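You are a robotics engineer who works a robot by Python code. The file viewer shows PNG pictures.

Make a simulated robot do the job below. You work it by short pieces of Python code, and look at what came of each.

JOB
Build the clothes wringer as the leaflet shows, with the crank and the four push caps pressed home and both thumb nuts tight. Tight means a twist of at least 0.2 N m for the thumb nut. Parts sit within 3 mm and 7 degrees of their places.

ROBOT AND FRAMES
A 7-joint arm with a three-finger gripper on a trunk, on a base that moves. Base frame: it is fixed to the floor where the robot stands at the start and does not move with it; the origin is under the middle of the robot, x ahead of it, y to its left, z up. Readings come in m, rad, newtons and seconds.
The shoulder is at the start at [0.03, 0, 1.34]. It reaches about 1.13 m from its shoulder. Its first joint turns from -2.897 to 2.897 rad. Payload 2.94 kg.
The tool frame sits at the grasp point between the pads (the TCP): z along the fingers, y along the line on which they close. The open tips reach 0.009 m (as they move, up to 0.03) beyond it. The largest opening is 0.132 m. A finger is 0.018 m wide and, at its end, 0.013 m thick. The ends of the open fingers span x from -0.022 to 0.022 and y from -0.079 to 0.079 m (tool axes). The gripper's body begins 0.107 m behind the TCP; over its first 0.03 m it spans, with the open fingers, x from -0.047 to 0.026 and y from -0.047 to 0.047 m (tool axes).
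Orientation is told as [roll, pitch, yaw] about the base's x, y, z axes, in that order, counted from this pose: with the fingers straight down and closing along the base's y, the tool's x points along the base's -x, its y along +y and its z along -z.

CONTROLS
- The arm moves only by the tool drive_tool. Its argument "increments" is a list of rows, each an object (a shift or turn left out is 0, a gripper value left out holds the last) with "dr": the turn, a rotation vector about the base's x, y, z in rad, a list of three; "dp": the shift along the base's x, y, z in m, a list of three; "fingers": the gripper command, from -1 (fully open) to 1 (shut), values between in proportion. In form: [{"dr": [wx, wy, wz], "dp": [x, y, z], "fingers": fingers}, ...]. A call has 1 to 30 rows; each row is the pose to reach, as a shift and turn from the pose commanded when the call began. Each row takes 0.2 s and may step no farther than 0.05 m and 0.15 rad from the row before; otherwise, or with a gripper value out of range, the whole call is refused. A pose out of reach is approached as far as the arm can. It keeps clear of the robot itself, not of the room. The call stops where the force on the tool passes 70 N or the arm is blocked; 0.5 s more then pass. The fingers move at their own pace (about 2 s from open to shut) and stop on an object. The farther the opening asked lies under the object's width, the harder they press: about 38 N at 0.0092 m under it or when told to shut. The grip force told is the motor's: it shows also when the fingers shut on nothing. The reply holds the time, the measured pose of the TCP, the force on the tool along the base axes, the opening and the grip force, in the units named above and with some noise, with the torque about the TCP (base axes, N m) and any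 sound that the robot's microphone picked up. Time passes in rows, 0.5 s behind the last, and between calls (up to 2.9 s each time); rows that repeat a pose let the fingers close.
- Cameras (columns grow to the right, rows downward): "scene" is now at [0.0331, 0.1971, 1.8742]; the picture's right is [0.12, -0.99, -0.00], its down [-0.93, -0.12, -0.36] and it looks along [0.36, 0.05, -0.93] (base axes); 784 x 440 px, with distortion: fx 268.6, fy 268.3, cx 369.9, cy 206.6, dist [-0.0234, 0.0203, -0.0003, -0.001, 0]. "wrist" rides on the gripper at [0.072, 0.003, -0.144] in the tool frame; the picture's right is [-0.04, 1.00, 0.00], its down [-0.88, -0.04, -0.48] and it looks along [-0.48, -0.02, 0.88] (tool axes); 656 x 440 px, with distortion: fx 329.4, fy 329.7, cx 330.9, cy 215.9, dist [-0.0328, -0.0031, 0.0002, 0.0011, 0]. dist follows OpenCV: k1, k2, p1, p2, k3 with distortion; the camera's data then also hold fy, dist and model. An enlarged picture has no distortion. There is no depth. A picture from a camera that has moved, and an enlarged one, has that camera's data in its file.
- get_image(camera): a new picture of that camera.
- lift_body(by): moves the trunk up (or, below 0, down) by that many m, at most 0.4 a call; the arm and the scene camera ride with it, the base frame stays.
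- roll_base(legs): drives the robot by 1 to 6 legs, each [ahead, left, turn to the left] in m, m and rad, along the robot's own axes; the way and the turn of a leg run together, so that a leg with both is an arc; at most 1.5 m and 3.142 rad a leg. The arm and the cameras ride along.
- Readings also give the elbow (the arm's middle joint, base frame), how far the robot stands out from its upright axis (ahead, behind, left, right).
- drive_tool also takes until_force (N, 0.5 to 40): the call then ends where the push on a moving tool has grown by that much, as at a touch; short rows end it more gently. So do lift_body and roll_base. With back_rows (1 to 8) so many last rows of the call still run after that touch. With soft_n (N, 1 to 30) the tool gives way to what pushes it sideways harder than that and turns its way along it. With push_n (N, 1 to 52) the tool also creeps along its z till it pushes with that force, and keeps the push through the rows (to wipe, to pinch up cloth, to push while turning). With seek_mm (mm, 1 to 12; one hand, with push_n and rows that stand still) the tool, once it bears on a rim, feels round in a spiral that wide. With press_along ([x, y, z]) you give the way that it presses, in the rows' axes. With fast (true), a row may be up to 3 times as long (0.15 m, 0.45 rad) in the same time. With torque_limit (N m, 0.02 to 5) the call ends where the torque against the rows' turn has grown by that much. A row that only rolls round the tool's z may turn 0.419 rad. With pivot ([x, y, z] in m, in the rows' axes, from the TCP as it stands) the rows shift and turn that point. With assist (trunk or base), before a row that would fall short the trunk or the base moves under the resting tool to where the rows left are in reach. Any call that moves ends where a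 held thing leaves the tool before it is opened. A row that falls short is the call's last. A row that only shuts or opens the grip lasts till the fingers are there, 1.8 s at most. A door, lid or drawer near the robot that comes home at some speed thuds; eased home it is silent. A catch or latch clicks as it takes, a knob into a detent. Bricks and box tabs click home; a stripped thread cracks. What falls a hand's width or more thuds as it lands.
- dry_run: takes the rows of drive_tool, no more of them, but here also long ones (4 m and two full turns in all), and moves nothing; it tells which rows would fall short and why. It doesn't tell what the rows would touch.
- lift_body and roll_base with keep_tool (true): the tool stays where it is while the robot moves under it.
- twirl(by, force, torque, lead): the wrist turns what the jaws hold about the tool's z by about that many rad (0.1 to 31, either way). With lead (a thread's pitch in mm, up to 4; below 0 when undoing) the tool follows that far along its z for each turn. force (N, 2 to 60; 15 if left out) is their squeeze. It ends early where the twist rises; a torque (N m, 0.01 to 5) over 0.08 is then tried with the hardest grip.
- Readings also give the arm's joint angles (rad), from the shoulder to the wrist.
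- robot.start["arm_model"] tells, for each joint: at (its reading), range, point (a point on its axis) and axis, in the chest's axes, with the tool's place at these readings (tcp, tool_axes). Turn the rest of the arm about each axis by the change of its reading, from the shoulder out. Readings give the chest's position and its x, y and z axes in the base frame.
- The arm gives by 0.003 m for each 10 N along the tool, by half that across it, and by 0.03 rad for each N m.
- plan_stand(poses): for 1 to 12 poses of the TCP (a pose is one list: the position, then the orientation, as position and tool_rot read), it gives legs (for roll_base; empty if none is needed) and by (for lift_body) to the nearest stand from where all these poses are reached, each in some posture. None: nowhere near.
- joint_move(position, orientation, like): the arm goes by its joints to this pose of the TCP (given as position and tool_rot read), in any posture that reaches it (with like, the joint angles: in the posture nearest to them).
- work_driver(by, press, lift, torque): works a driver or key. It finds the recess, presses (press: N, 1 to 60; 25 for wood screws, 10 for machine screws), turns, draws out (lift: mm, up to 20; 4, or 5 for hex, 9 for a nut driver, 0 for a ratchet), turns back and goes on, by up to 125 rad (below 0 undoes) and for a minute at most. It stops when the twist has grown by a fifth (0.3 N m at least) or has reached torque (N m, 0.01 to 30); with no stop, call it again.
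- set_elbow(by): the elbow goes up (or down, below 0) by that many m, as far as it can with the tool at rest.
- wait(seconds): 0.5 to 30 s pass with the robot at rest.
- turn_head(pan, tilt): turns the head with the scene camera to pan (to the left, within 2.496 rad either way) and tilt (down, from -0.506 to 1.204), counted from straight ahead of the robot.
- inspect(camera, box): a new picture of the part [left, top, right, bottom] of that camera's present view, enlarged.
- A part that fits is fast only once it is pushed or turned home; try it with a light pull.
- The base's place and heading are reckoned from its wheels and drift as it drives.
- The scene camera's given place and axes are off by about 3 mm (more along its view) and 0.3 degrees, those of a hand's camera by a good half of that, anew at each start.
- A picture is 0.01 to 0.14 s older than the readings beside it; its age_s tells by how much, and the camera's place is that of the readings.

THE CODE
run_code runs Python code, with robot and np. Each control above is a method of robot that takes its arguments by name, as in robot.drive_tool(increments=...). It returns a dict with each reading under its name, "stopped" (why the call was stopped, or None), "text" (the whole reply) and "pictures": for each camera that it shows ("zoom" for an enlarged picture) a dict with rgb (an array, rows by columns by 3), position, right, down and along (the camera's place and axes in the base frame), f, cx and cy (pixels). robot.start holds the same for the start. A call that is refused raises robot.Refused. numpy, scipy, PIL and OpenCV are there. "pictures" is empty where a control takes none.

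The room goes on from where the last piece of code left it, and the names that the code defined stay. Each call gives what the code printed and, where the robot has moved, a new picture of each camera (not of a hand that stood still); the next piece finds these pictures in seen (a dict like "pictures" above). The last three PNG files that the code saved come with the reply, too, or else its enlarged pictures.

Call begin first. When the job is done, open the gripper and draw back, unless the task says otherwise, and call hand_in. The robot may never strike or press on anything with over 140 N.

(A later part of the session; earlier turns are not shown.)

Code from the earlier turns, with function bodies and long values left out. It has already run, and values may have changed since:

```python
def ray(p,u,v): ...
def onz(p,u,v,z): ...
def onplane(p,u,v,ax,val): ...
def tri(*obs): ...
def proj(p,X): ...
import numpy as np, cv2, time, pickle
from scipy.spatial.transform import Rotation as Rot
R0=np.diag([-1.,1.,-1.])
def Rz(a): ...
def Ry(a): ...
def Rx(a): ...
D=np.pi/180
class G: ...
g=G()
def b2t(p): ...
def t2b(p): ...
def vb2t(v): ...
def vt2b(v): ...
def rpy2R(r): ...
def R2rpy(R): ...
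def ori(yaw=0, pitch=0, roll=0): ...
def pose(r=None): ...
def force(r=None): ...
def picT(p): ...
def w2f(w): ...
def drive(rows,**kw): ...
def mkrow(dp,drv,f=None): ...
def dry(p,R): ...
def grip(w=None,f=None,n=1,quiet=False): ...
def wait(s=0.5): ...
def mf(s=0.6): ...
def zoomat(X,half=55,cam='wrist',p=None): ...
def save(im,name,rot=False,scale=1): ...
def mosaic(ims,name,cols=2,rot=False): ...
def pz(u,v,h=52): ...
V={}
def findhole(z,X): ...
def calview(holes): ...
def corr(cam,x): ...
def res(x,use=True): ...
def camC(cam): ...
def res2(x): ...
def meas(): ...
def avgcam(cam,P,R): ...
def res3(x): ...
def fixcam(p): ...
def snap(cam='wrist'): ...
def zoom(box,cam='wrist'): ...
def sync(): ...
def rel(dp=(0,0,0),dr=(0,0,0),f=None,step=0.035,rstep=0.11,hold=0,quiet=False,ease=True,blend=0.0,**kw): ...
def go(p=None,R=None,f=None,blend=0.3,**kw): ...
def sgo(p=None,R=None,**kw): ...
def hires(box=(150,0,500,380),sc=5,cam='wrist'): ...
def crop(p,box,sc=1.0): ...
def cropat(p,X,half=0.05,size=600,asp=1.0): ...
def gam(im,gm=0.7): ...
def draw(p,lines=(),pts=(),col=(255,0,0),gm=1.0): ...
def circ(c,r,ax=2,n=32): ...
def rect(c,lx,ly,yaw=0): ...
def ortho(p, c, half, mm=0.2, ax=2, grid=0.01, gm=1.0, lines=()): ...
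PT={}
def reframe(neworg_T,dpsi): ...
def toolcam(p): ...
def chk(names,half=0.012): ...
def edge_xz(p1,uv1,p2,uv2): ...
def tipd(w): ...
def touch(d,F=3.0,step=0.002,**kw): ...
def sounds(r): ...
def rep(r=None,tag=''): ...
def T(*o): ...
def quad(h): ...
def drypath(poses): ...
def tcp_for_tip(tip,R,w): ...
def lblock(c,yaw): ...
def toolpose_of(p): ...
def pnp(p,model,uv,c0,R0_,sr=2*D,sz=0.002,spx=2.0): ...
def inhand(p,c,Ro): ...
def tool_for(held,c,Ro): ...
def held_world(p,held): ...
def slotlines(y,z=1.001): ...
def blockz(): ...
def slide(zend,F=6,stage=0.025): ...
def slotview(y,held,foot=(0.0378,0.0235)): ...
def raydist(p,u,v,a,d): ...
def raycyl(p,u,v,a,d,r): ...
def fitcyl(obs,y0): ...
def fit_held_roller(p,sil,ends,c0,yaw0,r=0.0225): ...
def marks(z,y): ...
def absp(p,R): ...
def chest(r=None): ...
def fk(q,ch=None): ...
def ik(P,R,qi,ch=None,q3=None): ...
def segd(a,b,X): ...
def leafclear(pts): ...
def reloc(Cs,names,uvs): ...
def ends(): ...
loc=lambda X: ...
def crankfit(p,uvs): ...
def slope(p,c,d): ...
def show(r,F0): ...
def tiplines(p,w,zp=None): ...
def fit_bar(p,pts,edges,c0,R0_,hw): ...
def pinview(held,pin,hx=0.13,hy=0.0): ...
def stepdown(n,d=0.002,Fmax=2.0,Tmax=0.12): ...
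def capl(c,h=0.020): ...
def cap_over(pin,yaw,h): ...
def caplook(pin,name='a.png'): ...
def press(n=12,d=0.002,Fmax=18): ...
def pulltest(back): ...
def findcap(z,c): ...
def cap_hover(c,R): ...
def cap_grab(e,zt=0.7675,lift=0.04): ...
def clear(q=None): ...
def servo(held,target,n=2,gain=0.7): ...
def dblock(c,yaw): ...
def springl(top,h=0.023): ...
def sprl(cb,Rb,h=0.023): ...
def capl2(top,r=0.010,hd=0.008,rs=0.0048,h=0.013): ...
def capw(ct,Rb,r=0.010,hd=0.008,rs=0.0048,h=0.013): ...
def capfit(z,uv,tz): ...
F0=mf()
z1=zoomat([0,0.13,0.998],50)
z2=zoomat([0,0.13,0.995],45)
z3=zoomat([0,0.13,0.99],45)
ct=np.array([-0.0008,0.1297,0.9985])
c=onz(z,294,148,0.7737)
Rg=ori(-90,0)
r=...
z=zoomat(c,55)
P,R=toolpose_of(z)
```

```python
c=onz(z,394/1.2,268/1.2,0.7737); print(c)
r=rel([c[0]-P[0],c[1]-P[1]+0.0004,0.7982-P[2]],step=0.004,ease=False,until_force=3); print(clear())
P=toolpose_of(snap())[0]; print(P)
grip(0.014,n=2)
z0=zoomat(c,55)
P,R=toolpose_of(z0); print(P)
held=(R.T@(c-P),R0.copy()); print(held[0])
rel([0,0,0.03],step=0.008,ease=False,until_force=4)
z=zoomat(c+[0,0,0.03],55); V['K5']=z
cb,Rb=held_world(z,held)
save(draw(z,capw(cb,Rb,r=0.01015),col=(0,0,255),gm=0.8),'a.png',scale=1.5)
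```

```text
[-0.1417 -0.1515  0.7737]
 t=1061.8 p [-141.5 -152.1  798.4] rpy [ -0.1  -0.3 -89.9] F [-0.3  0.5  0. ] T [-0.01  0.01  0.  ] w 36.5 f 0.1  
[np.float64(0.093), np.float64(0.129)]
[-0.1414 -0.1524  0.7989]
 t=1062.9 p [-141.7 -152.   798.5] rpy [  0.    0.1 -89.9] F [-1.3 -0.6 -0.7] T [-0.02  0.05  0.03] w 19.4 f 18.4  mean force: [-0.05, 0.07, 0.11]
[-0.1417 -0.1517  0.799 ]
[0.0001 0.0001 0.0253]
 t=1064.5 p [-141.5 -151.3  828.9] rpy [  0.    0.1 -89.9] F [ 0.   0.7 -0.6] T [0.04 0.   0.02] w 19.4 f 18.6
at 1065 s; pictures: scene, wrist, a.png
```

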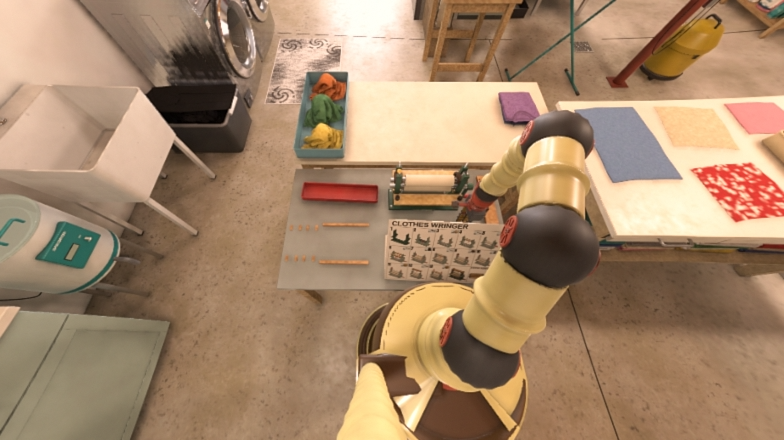

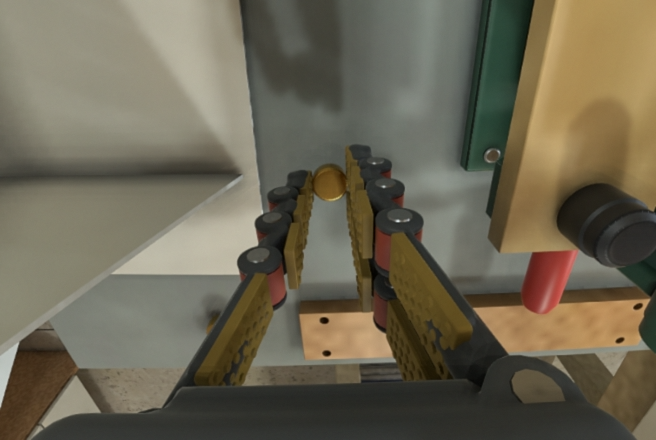

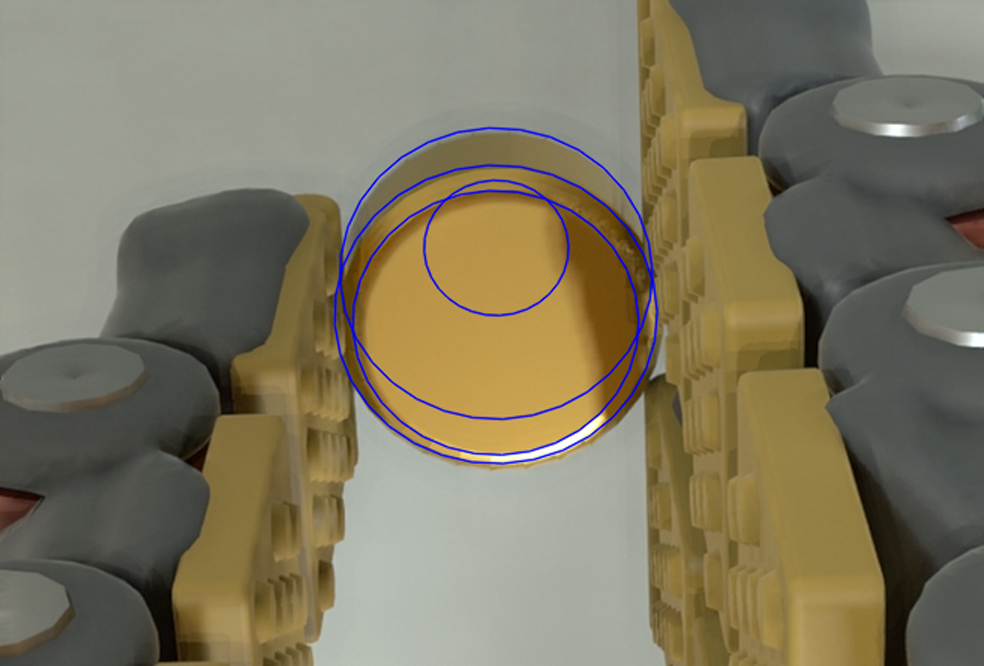

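```python
held=(capfit(z,(499/1.5,327/1.5),0.0253),R0.copy()); print(held[0])
sgo([-0.1417,-0.1517,1.11],ori(-90,0),quiet=True)
sgo([-0.06,-0.14,1.115],ori(-45,0),quiet=True)
sgo([-0.0008,-0.1303,1.10],ori(0,0),quiet=True)
sgo([-0.0008,-0.1303,1.058],ori(0,0),quiet=True)
cb,Rb=held_world(snap(),held); print(cb)
r=rel([-0.0006-cb[0],-0.130-cb[1],1.0115-cb[2]],step=0.003,ease=False,until_force=2.5)
z=zoomat([0,-0.13,1.005],55); V['K6']=z
cb,Rb=held_world(z,held); print(cb)
save(draw(draw(z,slotlines(-0.13),gm=0.7),capw(cb,Rb,r=0.01015),col=(0,0,255)),'a.png',scale=1.5)
```

```text
[0.     0.0003 0.0253]
[-0.0013 -0.1287  1.0334]
 t=1075.0 p [   0.7 -131.1 1036.9] rpy [ 0.1  0.1 -0.2] F [-0.4 -0.   0. ] T [-0.01  0.03  0.04] w 19.4 f 19.2  
[ 0.0007 -0.1308  1.0113]
at 1075 s; pictures: scene, wrist, a.png
```

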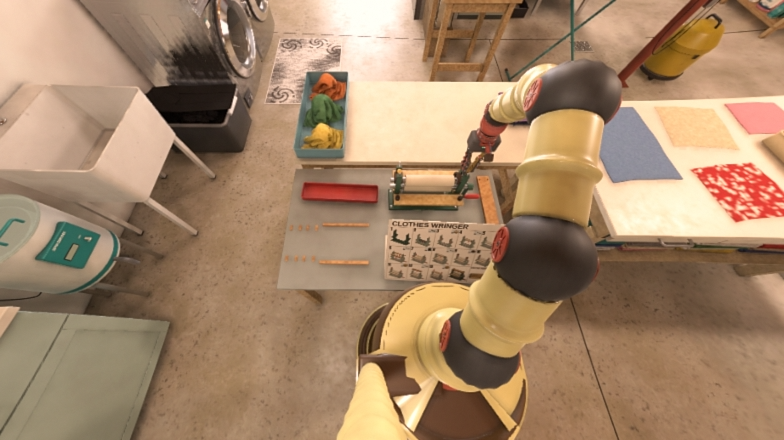

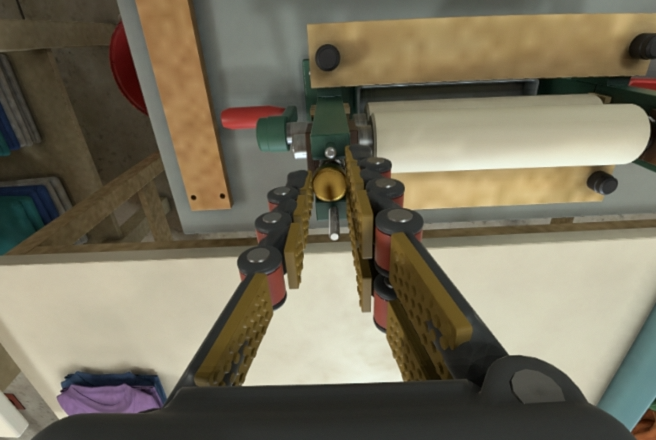

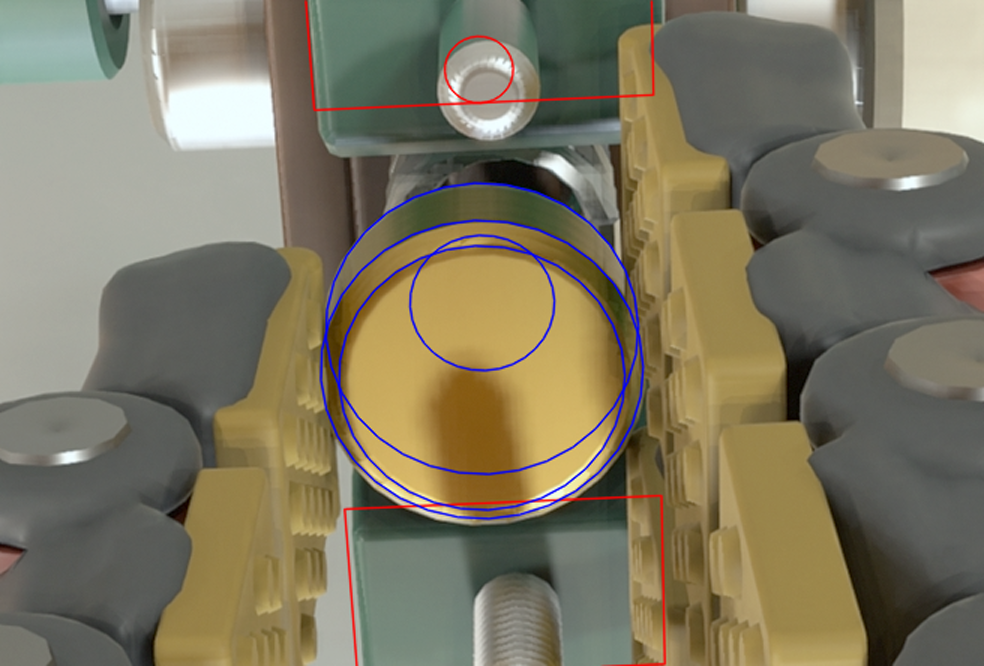

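```python
F0=mf()
r=rel([-0.0003,0.0013,-0.003],hold=2,quiet=True); show(r,F0)
print(held_world(snap(),held)[0])
stepdown(3,d=0.001,Fmax=1.2)
z=zoomat([0,-0.13,1.003],55); V['K7']=z
cb,Rb=held_world(z,held); print(cb)
save(draw(draw(z,slotlines(-0.13),gm=0.7),capw(cb,Rb,r=0.01015),col=(0,0,255)),'a.png',scale=1.5)
```

```text
[  -0.1 -131.2 1033. ] [-0.2 -0.2 -0.4] [-0.03 -0.01 -0.02] 0.0194 []
[-0.0005 -0.1304  1.0079]
[   0.  -129.  1032.5] [-0.3  0.2  0.5] [-0.02 -0.01  0.02] 0.0194 []
[   1.2 -130.3 1031.6] [ 0.2 -0.1 -0.5] [0.03 0.02 0.04] 0.0194 []
[  -0.3 -129.2 1030.3] [-0.1 -0.3  0.1] [0.04 0.   0.02] 0.0194 []
[-0.     -0.129   1.0059]
at 1079 s; pictures: scene, wrist, a.png
```

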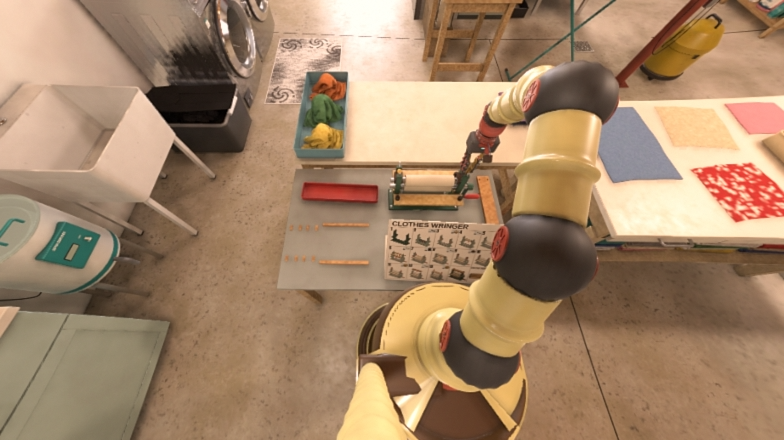

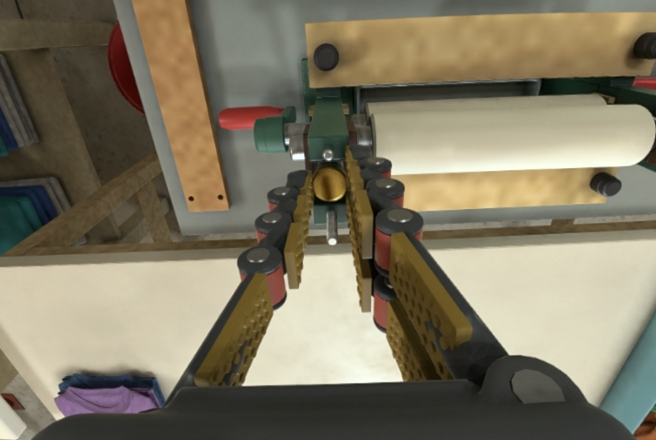

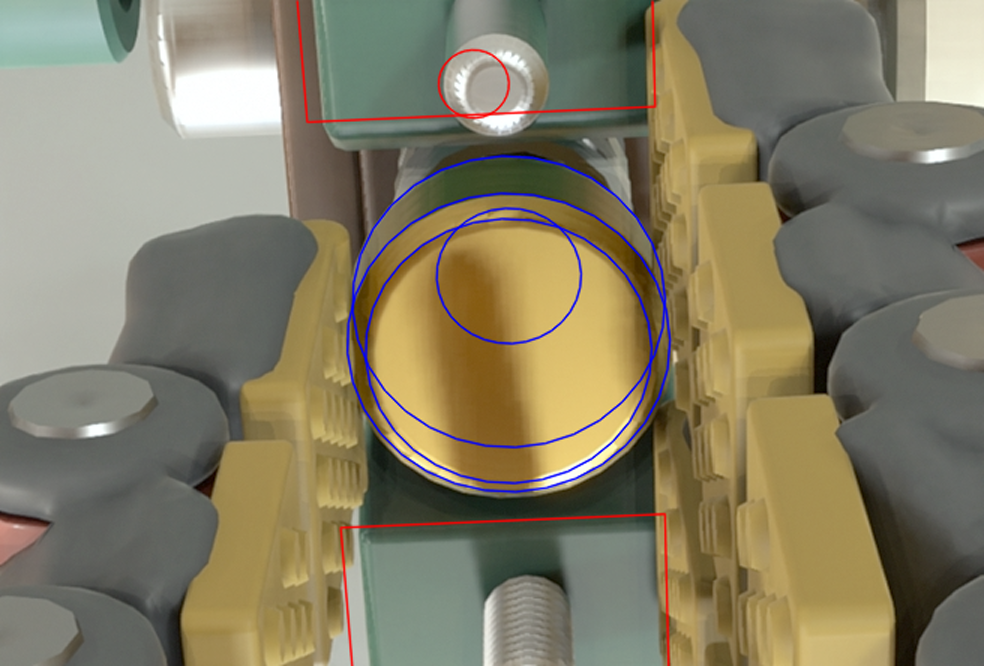

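```python
r=rel([-0.001,0.0,-0.0008],hold=2,quiet=True); show(r,F0)
z=zoomat([0,-0.13,1.003],55); V['K8']=z
cb,Rb=held_world(z,held); print(cb)
save(draw(draw(z,slotlines(-0.13),gm=0.7),capw(cb,Rb,r=0.01015),col=(0,0,255)),'a.png',scale=1.5)
```

```text
[  -0.5 -129.5 1030.2] [ 1.6 -0.3  0.3] [ 0.02 -0.07 -0.02] 0.0194 []
[-0.0012 -0.1293  1.0056]
at 1079 s; pictures: scene, wrist, a.png
```

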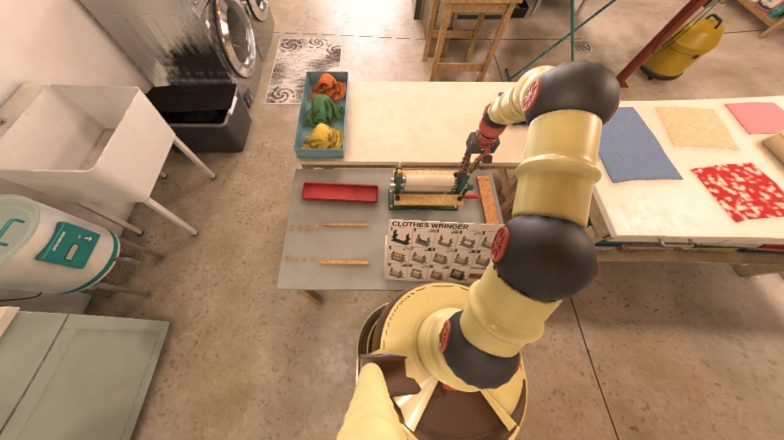

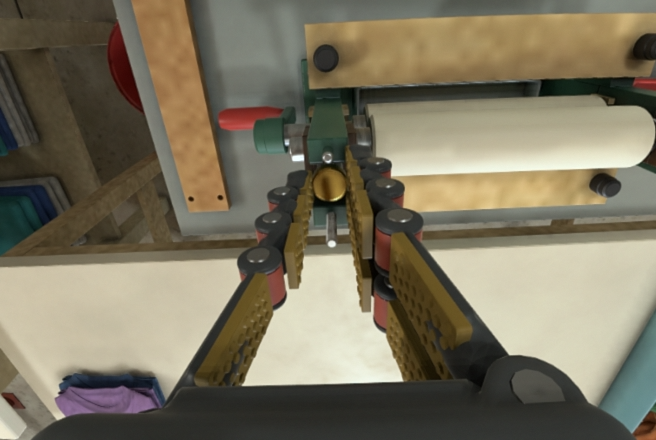

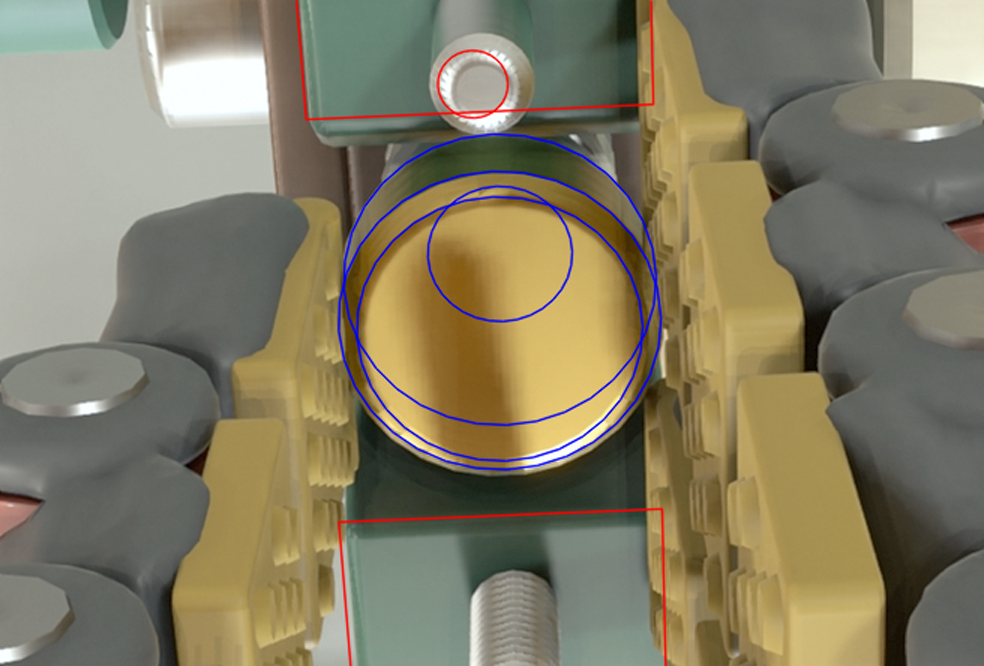

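```python
grip(0.028,n=2)
z1=zoomat([0,-0.13,0.998],50)
r=rel([0,0,0.05],step=0.008,ease=False,until_force=5,quiet=True)
sgo([0.072,-0.133,1.085],ori(0,0,0),quiet=True)
z2=zoomat([0,-0.13,0.995],45); V['K9']=z2
sgo([0.06,0.0,1.09],ori(0,0,0),quiet=True)
z3=zoomat([0,-0.13,0.99],45); V['K10']=z3
ct=np.array([-0.0008,-0.130,0.9985])
mosaic([gam(z1['rgb'],0.7),draw(z2,capw(ct,np.eye(3)),col=(0,0,255),gm=0.7),gam(z3['rgb'],0.7),draw(draw(z3,slotlines(-0.13),gm=0.7),capw(ct,np.eye(3)),col=(0,0,255))],'a.png')
```

```text
t=1080.3 p [  -0.9 -130.5 1029.4] rpy [ 0.1  0.  -0.1] F [ 0.1 -0.4  0.4] T [-0.01  0.01  0.01] w 27.6 f 0.0  mean force: [0.95, 0.06, 0.29]
at 1086 s; pictures: scene, wrist, a.png
```

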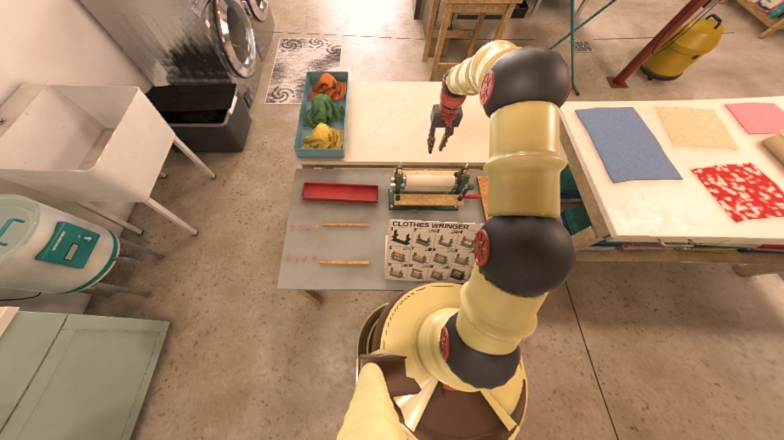

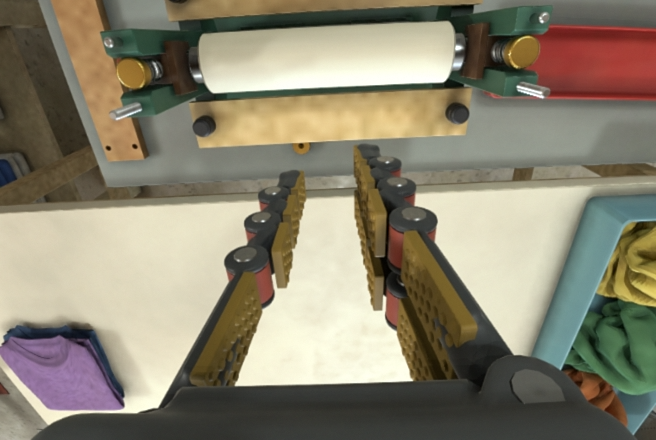

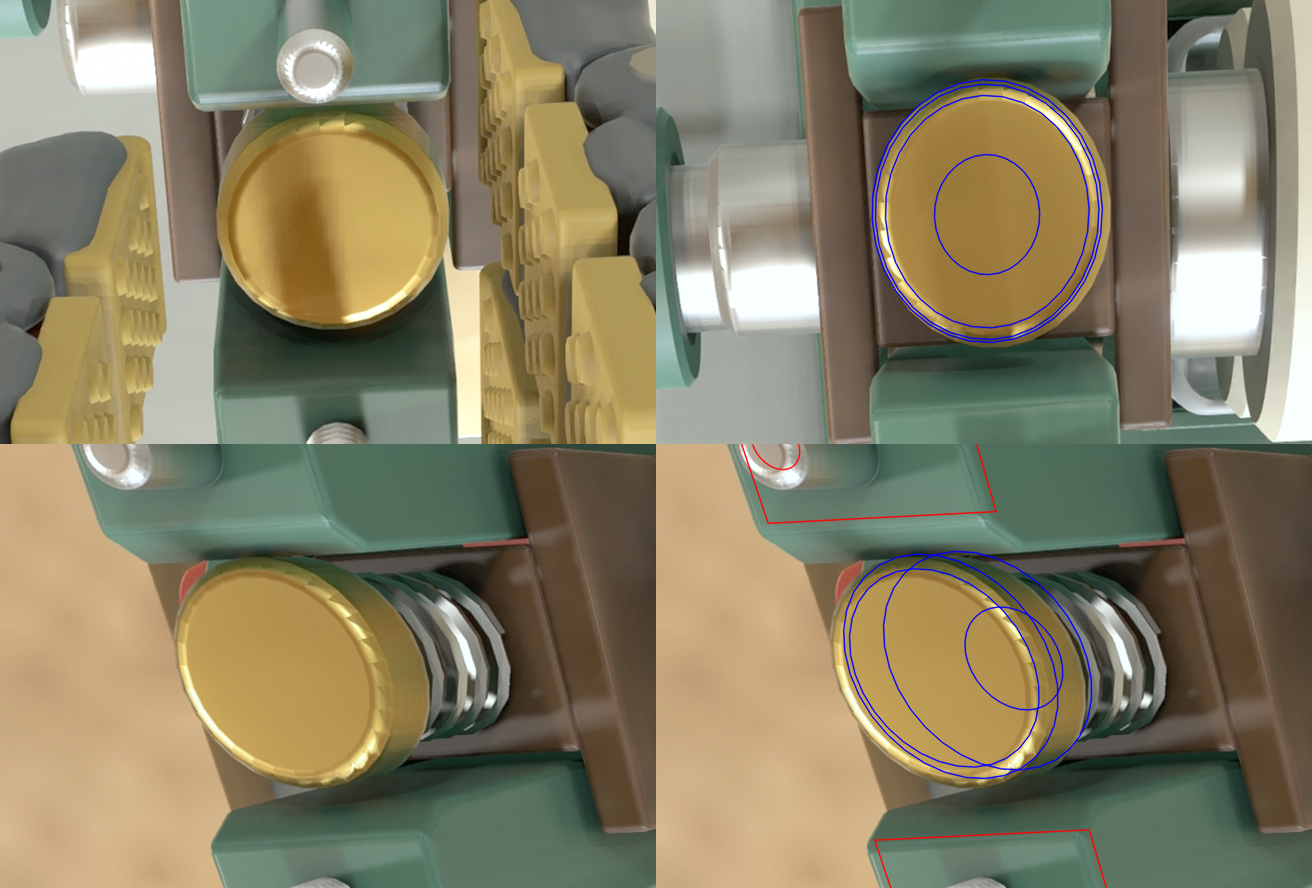

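```python
sgo([0.03,-0.2,1.11],ori(0,0,0),f=w2f(0.085),quiet=True)
sgo([0.12,-0.305,1.05],ori(0,0,0),quiet=True)
p1=snap(); V['M1']=p1
za=zoomat([0.105,-0.305,0.774],45); V['M1z']=za
sgo([-0.10,-0.33,1.05],ori(0,0,0),quiet=True); print(clear())
zb=zoomat([-0.155,-0.305,0.774],45); V['M2z']=zb
mosaic([za['rgb'],zb['rgb']],'a.png')
zl=zoom([380,215,520,293],'scene'); save(zl['rgb'],'b.png',scale=1.7)
```

```text
[np.float64(0.267), np.float64(0.321)]
at 1093 s; pictures: scene, wrist, a.png, b.png
```

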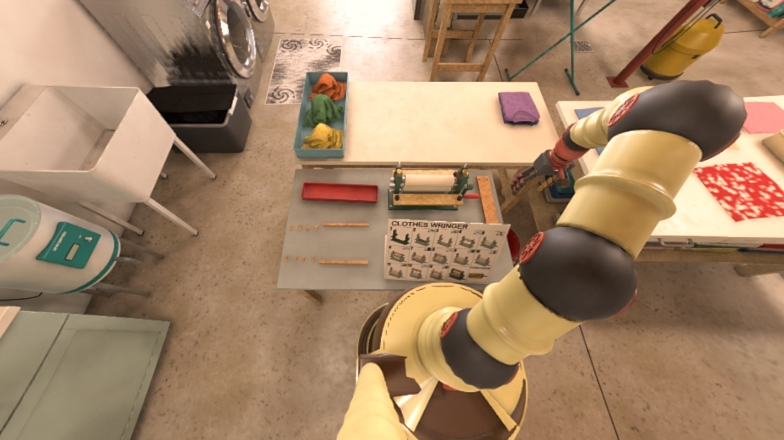

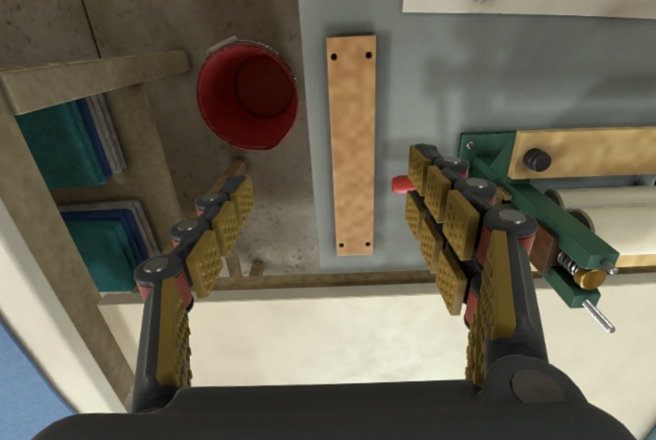

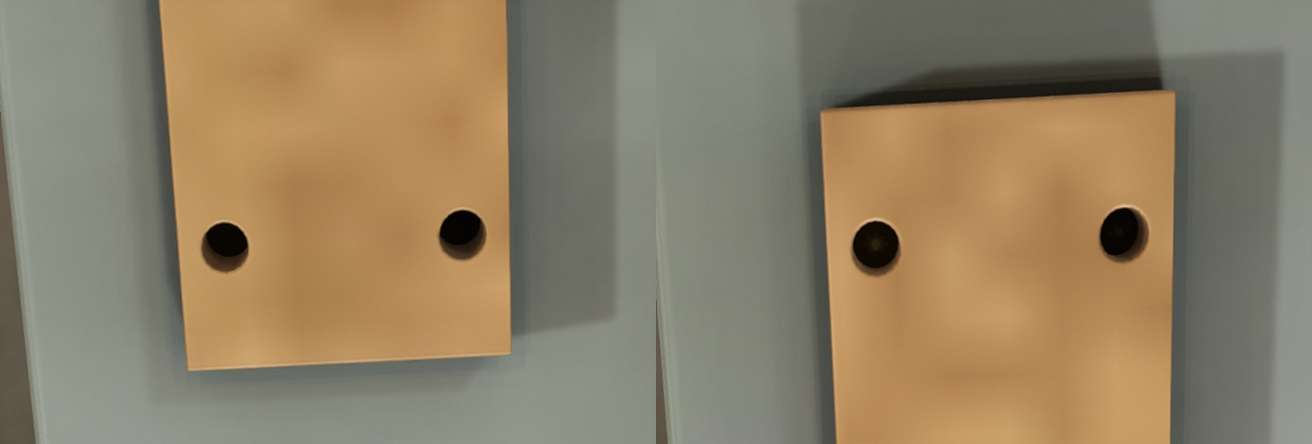

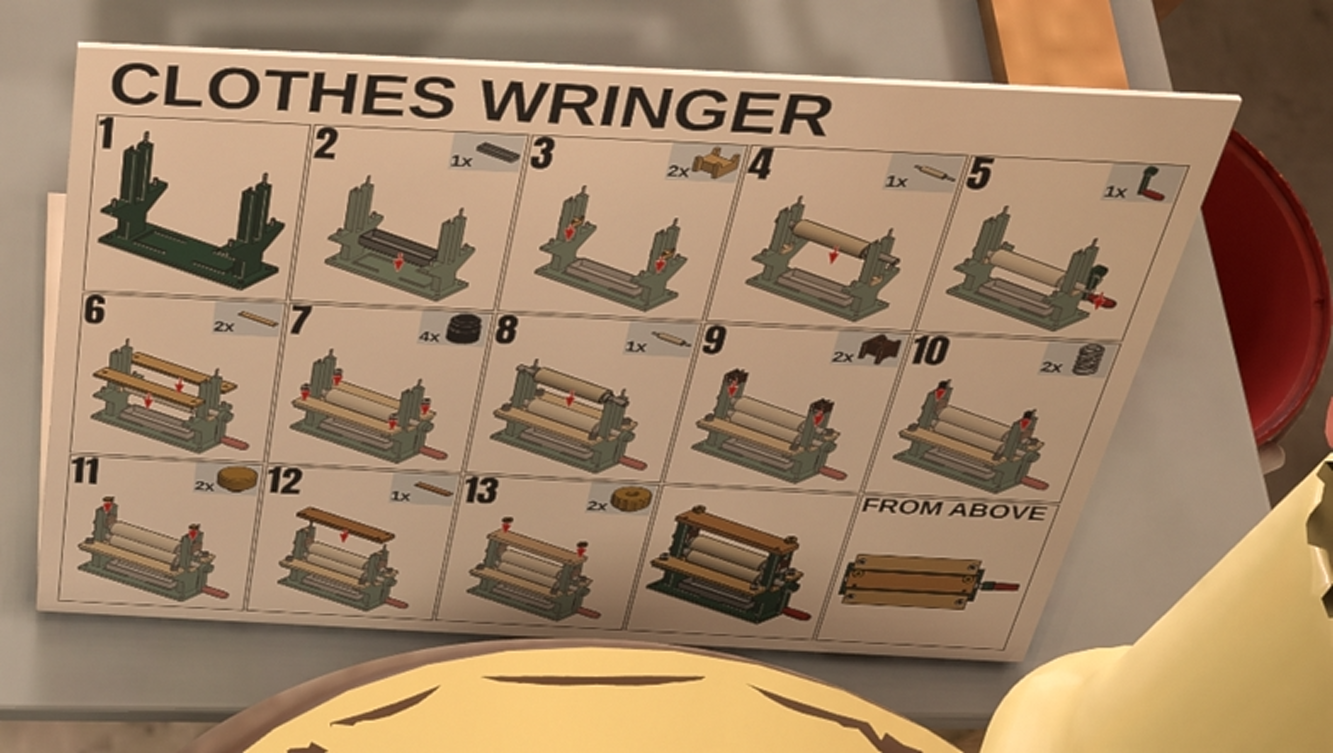

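```python
zc=zoomat([0.105,-0.305,0.774],30); V['M3z']=zc
for zz in (0.772,0.776):
    H=[onz(za,225,246,zz),onz(za,463,233,zz),onz(zb,220,247,zz),onz(zb,468,233,zz)]
    C=[onz(za,188,370,zz),onz(za,511,353,zz),onz(zb,165,110,zz),onz(zb,519,91,zz)]
    print(zz,np.round(np.array(H)*1000,1),np.round(np.array(C)*1000,1))
save(draw(zc,[circ(h,0.004) for h in H[:2]],gm=0.8),'a.png',scale=1.5)
```

```text
0.772 [[ 108.1 -322.2  772. ]
 [ 107.8 -281.6  772. ]
 [-152.3 -322.7  772. ]
 [-152.6 -282.2  772. ]] [[ 128.3 -330.   772. ]
 [ 127.9 -273.7  772. ]
 [-172.4 -330.7  772. ]
 [-172.5 -274.3  772. ]]
0.776 [[ 107.5 -322.   776. ]
 [ 107.2 -281.8  776. ]
 [-152.5 -322.7  776. ]
 [-152.8 -282.6  776. ]] [[ 127.5 -329.7  776. ]
 [ 127.1 -273.9  776. ]
 [-172.4 -330.6  776. ]
 [-172.5 -274.8  776. ]]
at 1093 s; pictures: a.png
```

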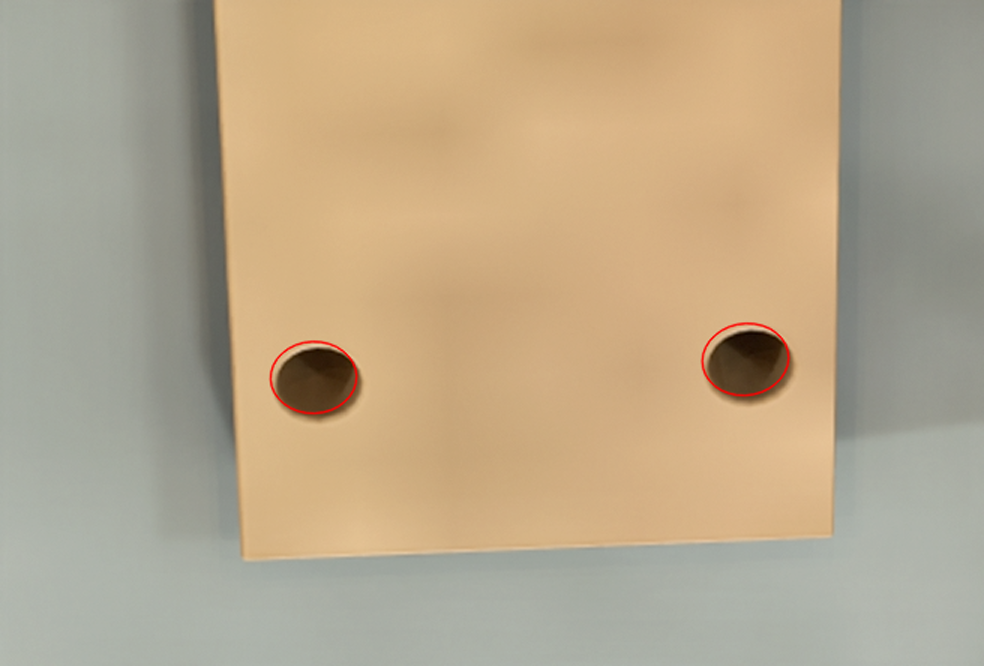

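```python
bm_c=np.array([-0.0227,-0.3023,0.776]); bm_yaw=0.17
sgo([-0.03,-0.27,1.03],ori(0,0,0),quiet=True)
z1=zoomat([0.0,-0.24,0.81],45)
sgo([0.07,-0.30,1.0],ori(0,0,0),quiet=True)
z2=zoomat([0.0,-0.24,0.81],55)
mosaic([z1['rgb'],z2['rgb']],'a.png')
```

```text
at 1096 s; pictures: scene, wrist, a.png
```

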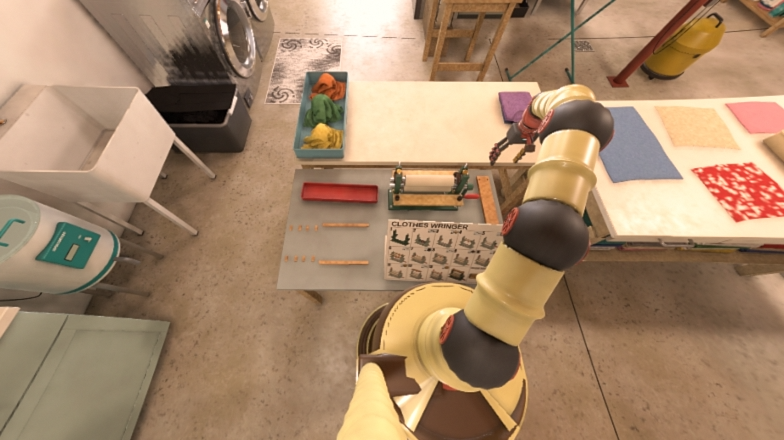

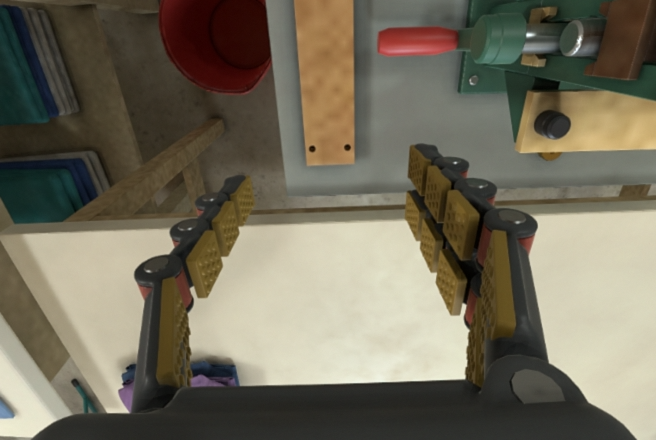

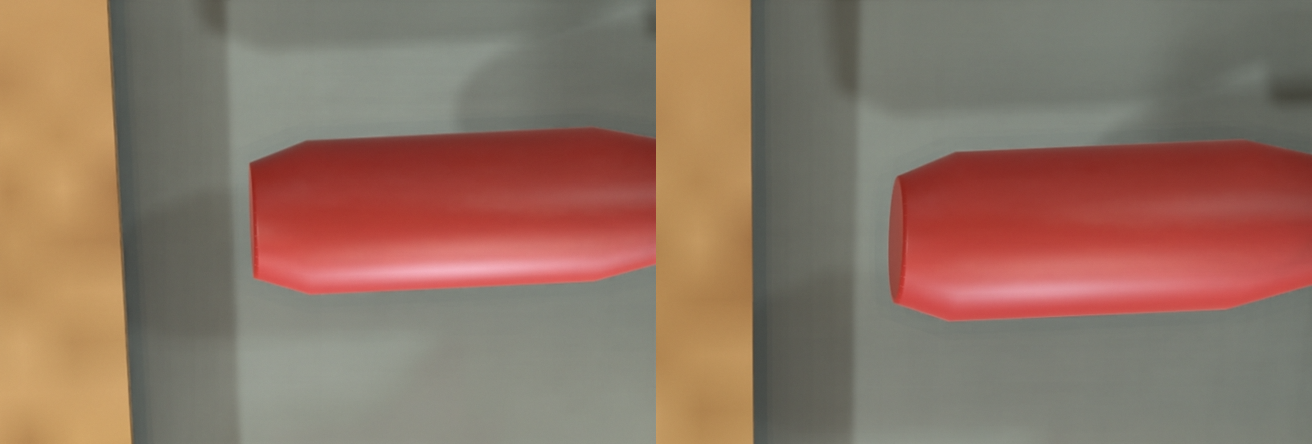

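```python
ht,e=tri((z1,253,220),(z2,898-656,239)); print(ht,e); PT['handle tip']=ht
print(onz(z1,307,141,ht[2]),onz(z1,309,294,ht[2]))
```

```text
[ 0.0016 -0.2518  0.8014] [0. 0.]
[-0.0105 -0.243   0.8014] [ 0.014  -0.243   0.8014]
at 1096 s; pictures: none, as the robot has not moved
```

```python
sgo([0.02,-0.31,1.03],ori(-60,0),f=w2f(0.069),quiet=True)
sgo([-0.0227,-0.3023,1.03],ori(-120,0),quiet=True)
Rg=ori(-179.83,0)
sgo([-0.0235,-0.3023,1.0],Rg,quiet=True); print(g.last['joint angles'],clear())
sgo([-0.0235,-0.3023,0.86],Rg); print(g.last['joint angles'],clear())
def beaml(c,Rb):
    o=[np.array([[-0.15,-0.028,0],[0.15,-0.028,0],[0.15,0.028,0],[-0.15,0.028,0],[-0.15,-0.028,0]])]
    o=[np.concatenate([np.linspace(o[0][i],o[0][i+1],20) for i in range(4)])]
    for sx in (-1,1):
        for sy in (-1,1): o.append(circ([sx*0.13,sy*0.02,0],0.004))
    return [c+q@Rb.T for q in o]
z=zoom([200,20,480,400]); V['M4']=z; P,R=toolpose_of(z); print(P)
save(draw(draw(z,beaml(bm_c,Rz(bm_yaw*D)),col=(0,0,255),gm=0.8),tiplines(z,0.069,0.80)),'a.png',scale=2)
```

```text
[0.55, 0.691, 0.524, 1.189, 0.005, 0.737, 2.595] [np.float64(0.275), np.float64(0.246)]
 t=1106.5 p [ -24.2 -302.3  860.4] rpy [  -0.2   -0.1 -179.6] F [-0.6  0.4 -0.1] T [ 0.02 -0.01  0.03] w 69.2 f 0.1  
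[0.55, 0.935, 0.55, 1.051, 0.005, 0.604, 2.594] [np.float64(0.222), np.float64(0.18)]
[-0.0244 -0.3018  0.8603]
at 1107 s; pictures: scene, wrist, a.png
```

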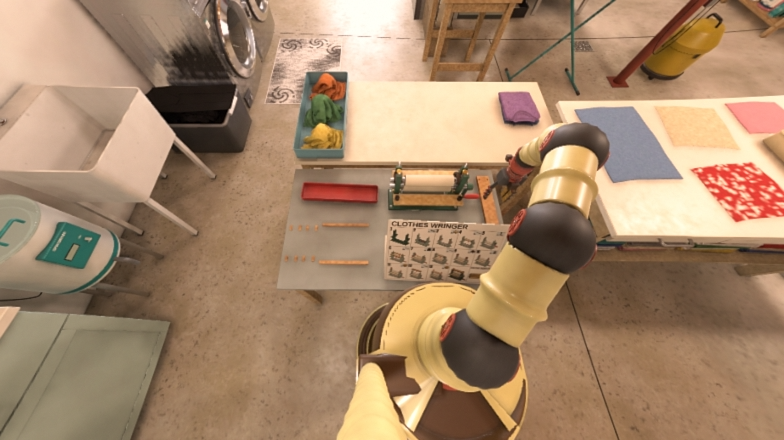

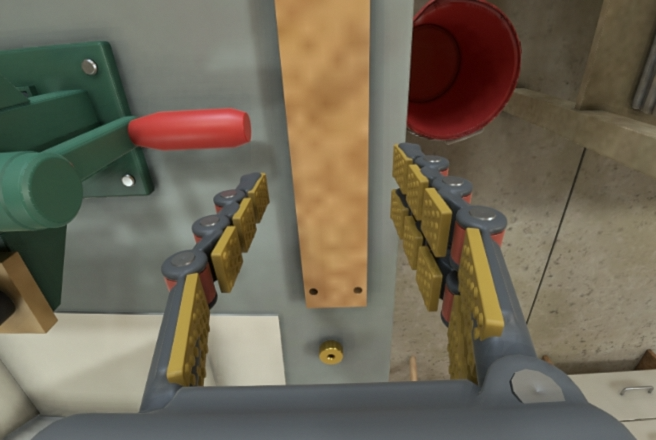

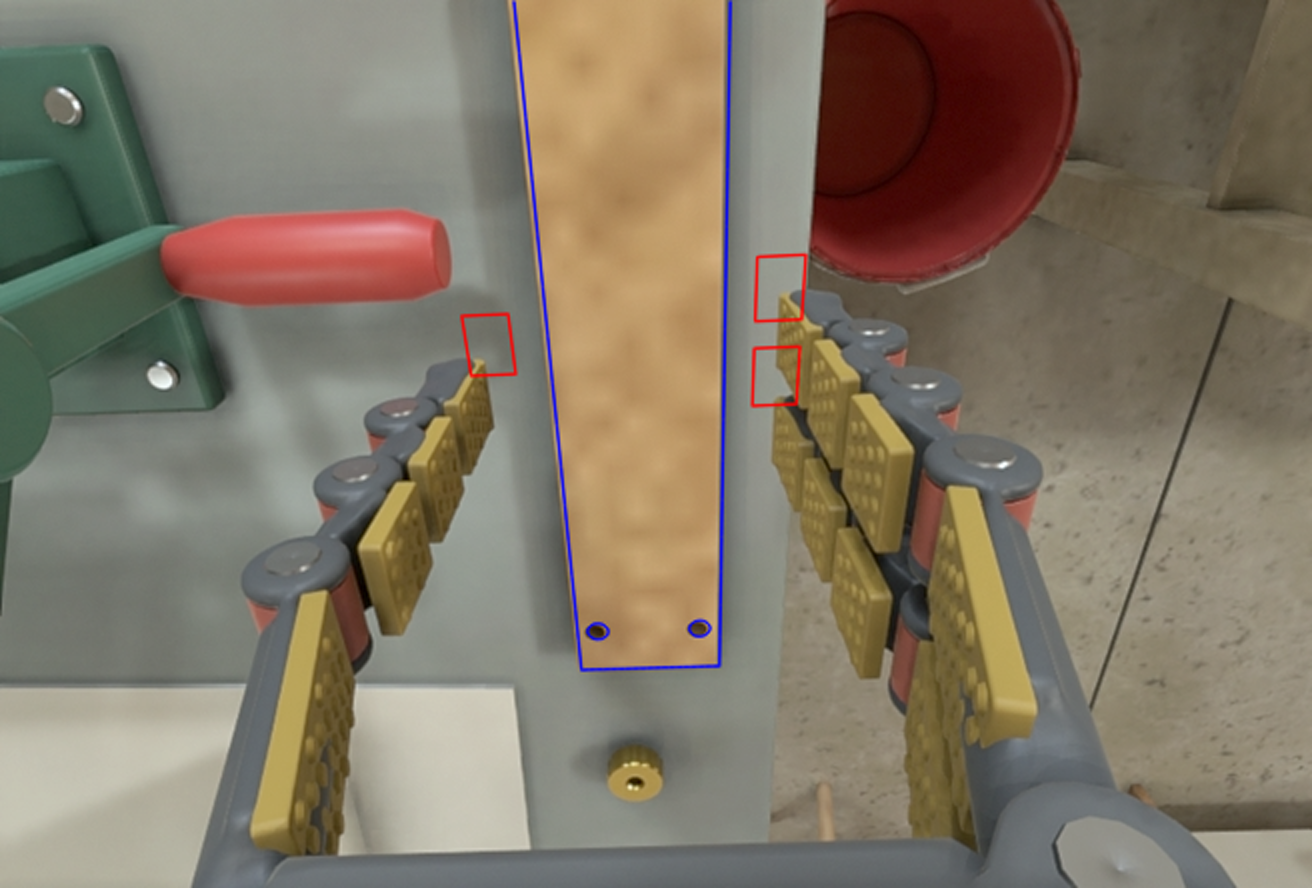

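```python
r=rel([0.0005,-0.0003,0.7922-P[2]],step=0.005,ease=False,until_force=3)
print(toolpose_of(snap())[0])
if not r['stopped']:
    Fe=mf()
    grip(0.044,n=2)
    z=zoom([200,20,480,400]); V['M5']=z; P,R=toolpose_of(z); print(P)
    held=inhand(z,bm_c,Rz(bm_yaw*D)); print(held)
    r=rel([0,-0.002,0.06],step=0.008,hold=2); print(mf()-Fe,force()[1])
    z=zoom([200,20,480,400]); V['M6']=z
    save(draw(z,beaml(*held_world(z,held)),col=(0,0,255),gm=0.8),'a.png',scale=2)
```

```text
t=1109.8 p [ -24.  -303.4  790.6] rpy [  -0.2   -0.1 -179.6] F [-0.6 -0.1  0.3] T [0. 0. 0.] w 69.2 f 0.2  
[-0.0238 -0.3032  0.7916]
 t=1111.7 p [ -24.4 -303.2  790.6] rpy [  -0.3   -0.2 -179.6] F [-0.7  0.   3.2] T [-0.1   0.03  0.06] w 55.9 f 37.8  mean force: [-0.04, 0.07, 0.05]
[-0.0243 -0.3026  0.7908]
(array([ 0.0016, -0.0002,  0.0148]), array([[ 1.    ,  0.0029, -0.003 ],
       [ 0.0029, -1.    , -0.0057],
       [-0.0031,  0.0056, -1.    ]]))
 t=1114.2 p [ -23.  -304.5  852.6] rpy [  -0.2   -0.2 -179.6] F [ 0.   0.  -1.7] T [-0.01  0.04  0.  ] w 55.9 f 38.3  mean force: [-0.11, -0.04, -1.61]
[-0.3144 -0.2171 -1.56  ] [-0.0254  0.034   0.01  ]
at 1115 s; pictures: scene, wrist, a.png
```

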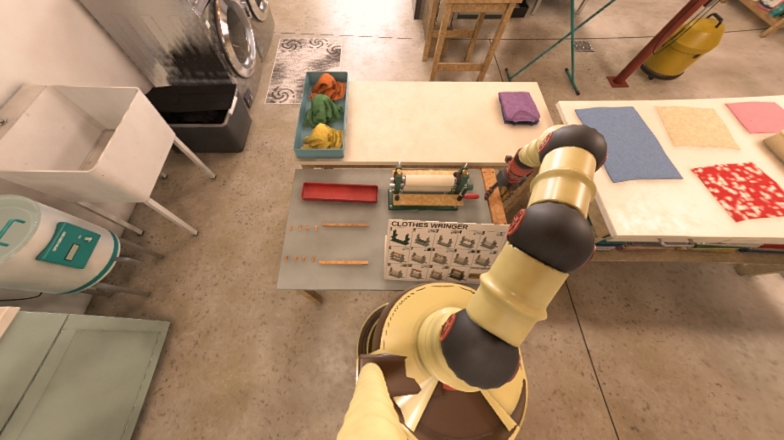

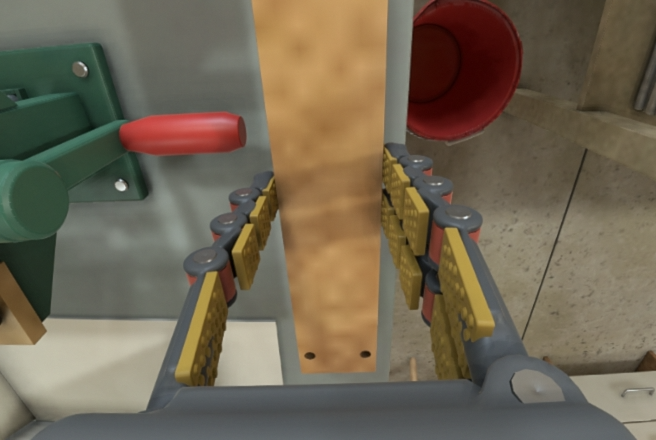

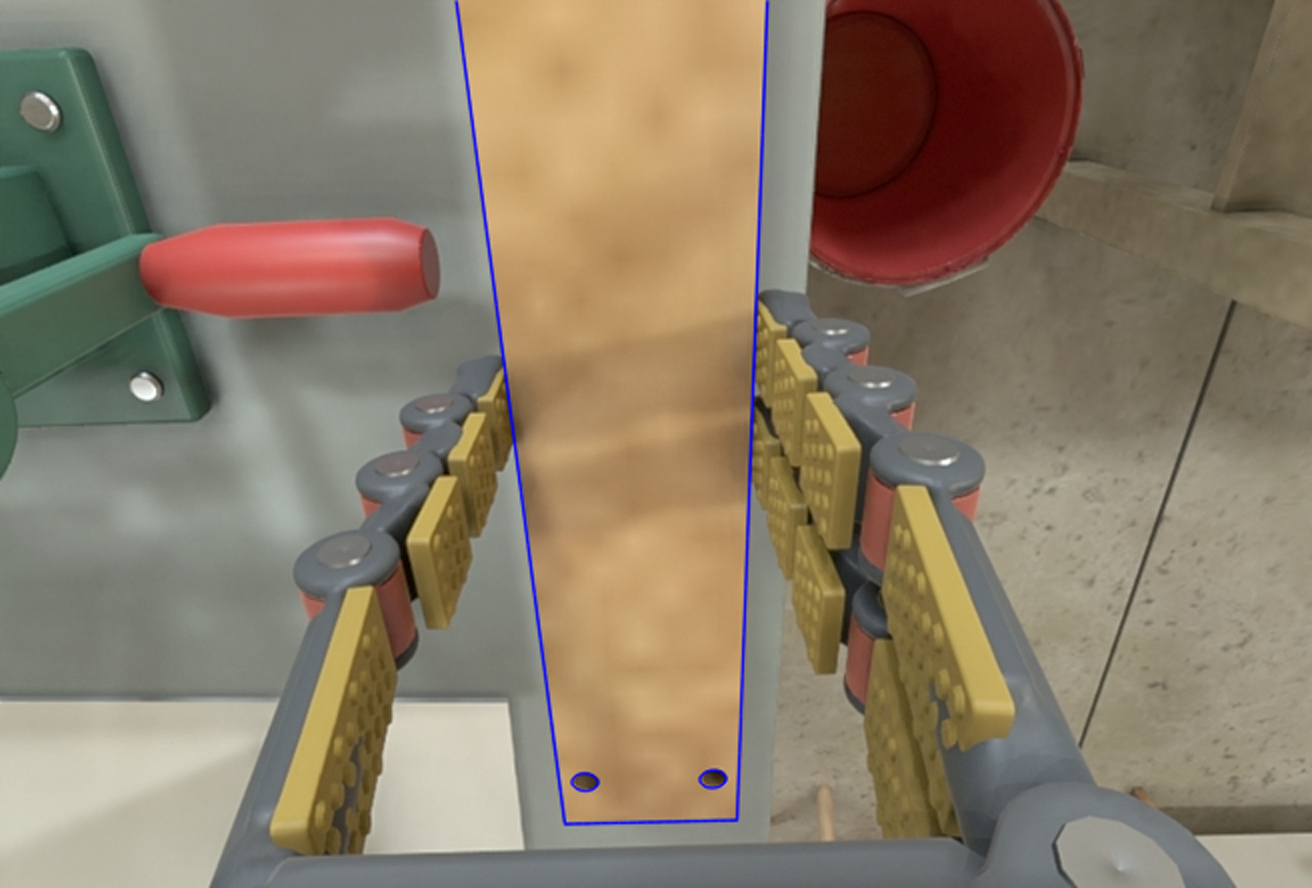

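```python
print({k:np.round(PT[k]*1000,1) for k in ['R dowel','R stud','L dowel','L stud']})
sgo([-0.0235,-0.305,1.12],g.cmd[1],quiet=True)
Rb90=Rz(90*D)
Pt,Rt=tool_for(held,[0,0,1.065],Rb90)
sgo([-0.015,-0.25,1.12],ori(-135,0),quiet=True,rstep=0.07)
sgo([Pt[0],-0.12,1.12],Rt,quiet=True,rstep=0.07)
sgo([Pt[0],Pt[1],1.11],Rt,quiet=True)
sgo(Pt,Rt)
def pins():
    return [circ([sx*0.02,sy*0.13,1.0317 if sx>0 else 1.0136],0.003) for sx in (-1,1) for sy in (-1,1)]+slotlines(0.13)[:2]+slotlines(-0.13)[:2]
z=zoom([200,20,480,400]); V['M7']=z
cb,Rb=held_world(z,held); print(cb,Rot.from_matrix(Rb@Rb90.T).as_rotvec()/D)
save(draw(draw(z,beaml(cb,Rb),col=(0,0,255),gm=0.8),pins()),'a.png',scale=2)
```

```text
{'R dowel': array([ -20. , -130. , 1013.6]), 'R stud': array([  20. , -130. , 1031.7]), 'L dowel': array([ -20. ,  130. , 1013.6]), 'L stud': array([  20. ,  130. , 1031.7])}
 t=1126.6 p [  -1.7   -0.1 1078.9] rpy [ -0.2  -0.2 -89.9] F [-0.1 -0.3 -2. ] T [-0.04 -0.04 -0.01] w 55.9 f 38.0  
[-0.0023  0.0008  1.0642] [-0.0225 -0.1711 -0.0138]
at 1127 s; pictures: scene, wrist, a.png
```

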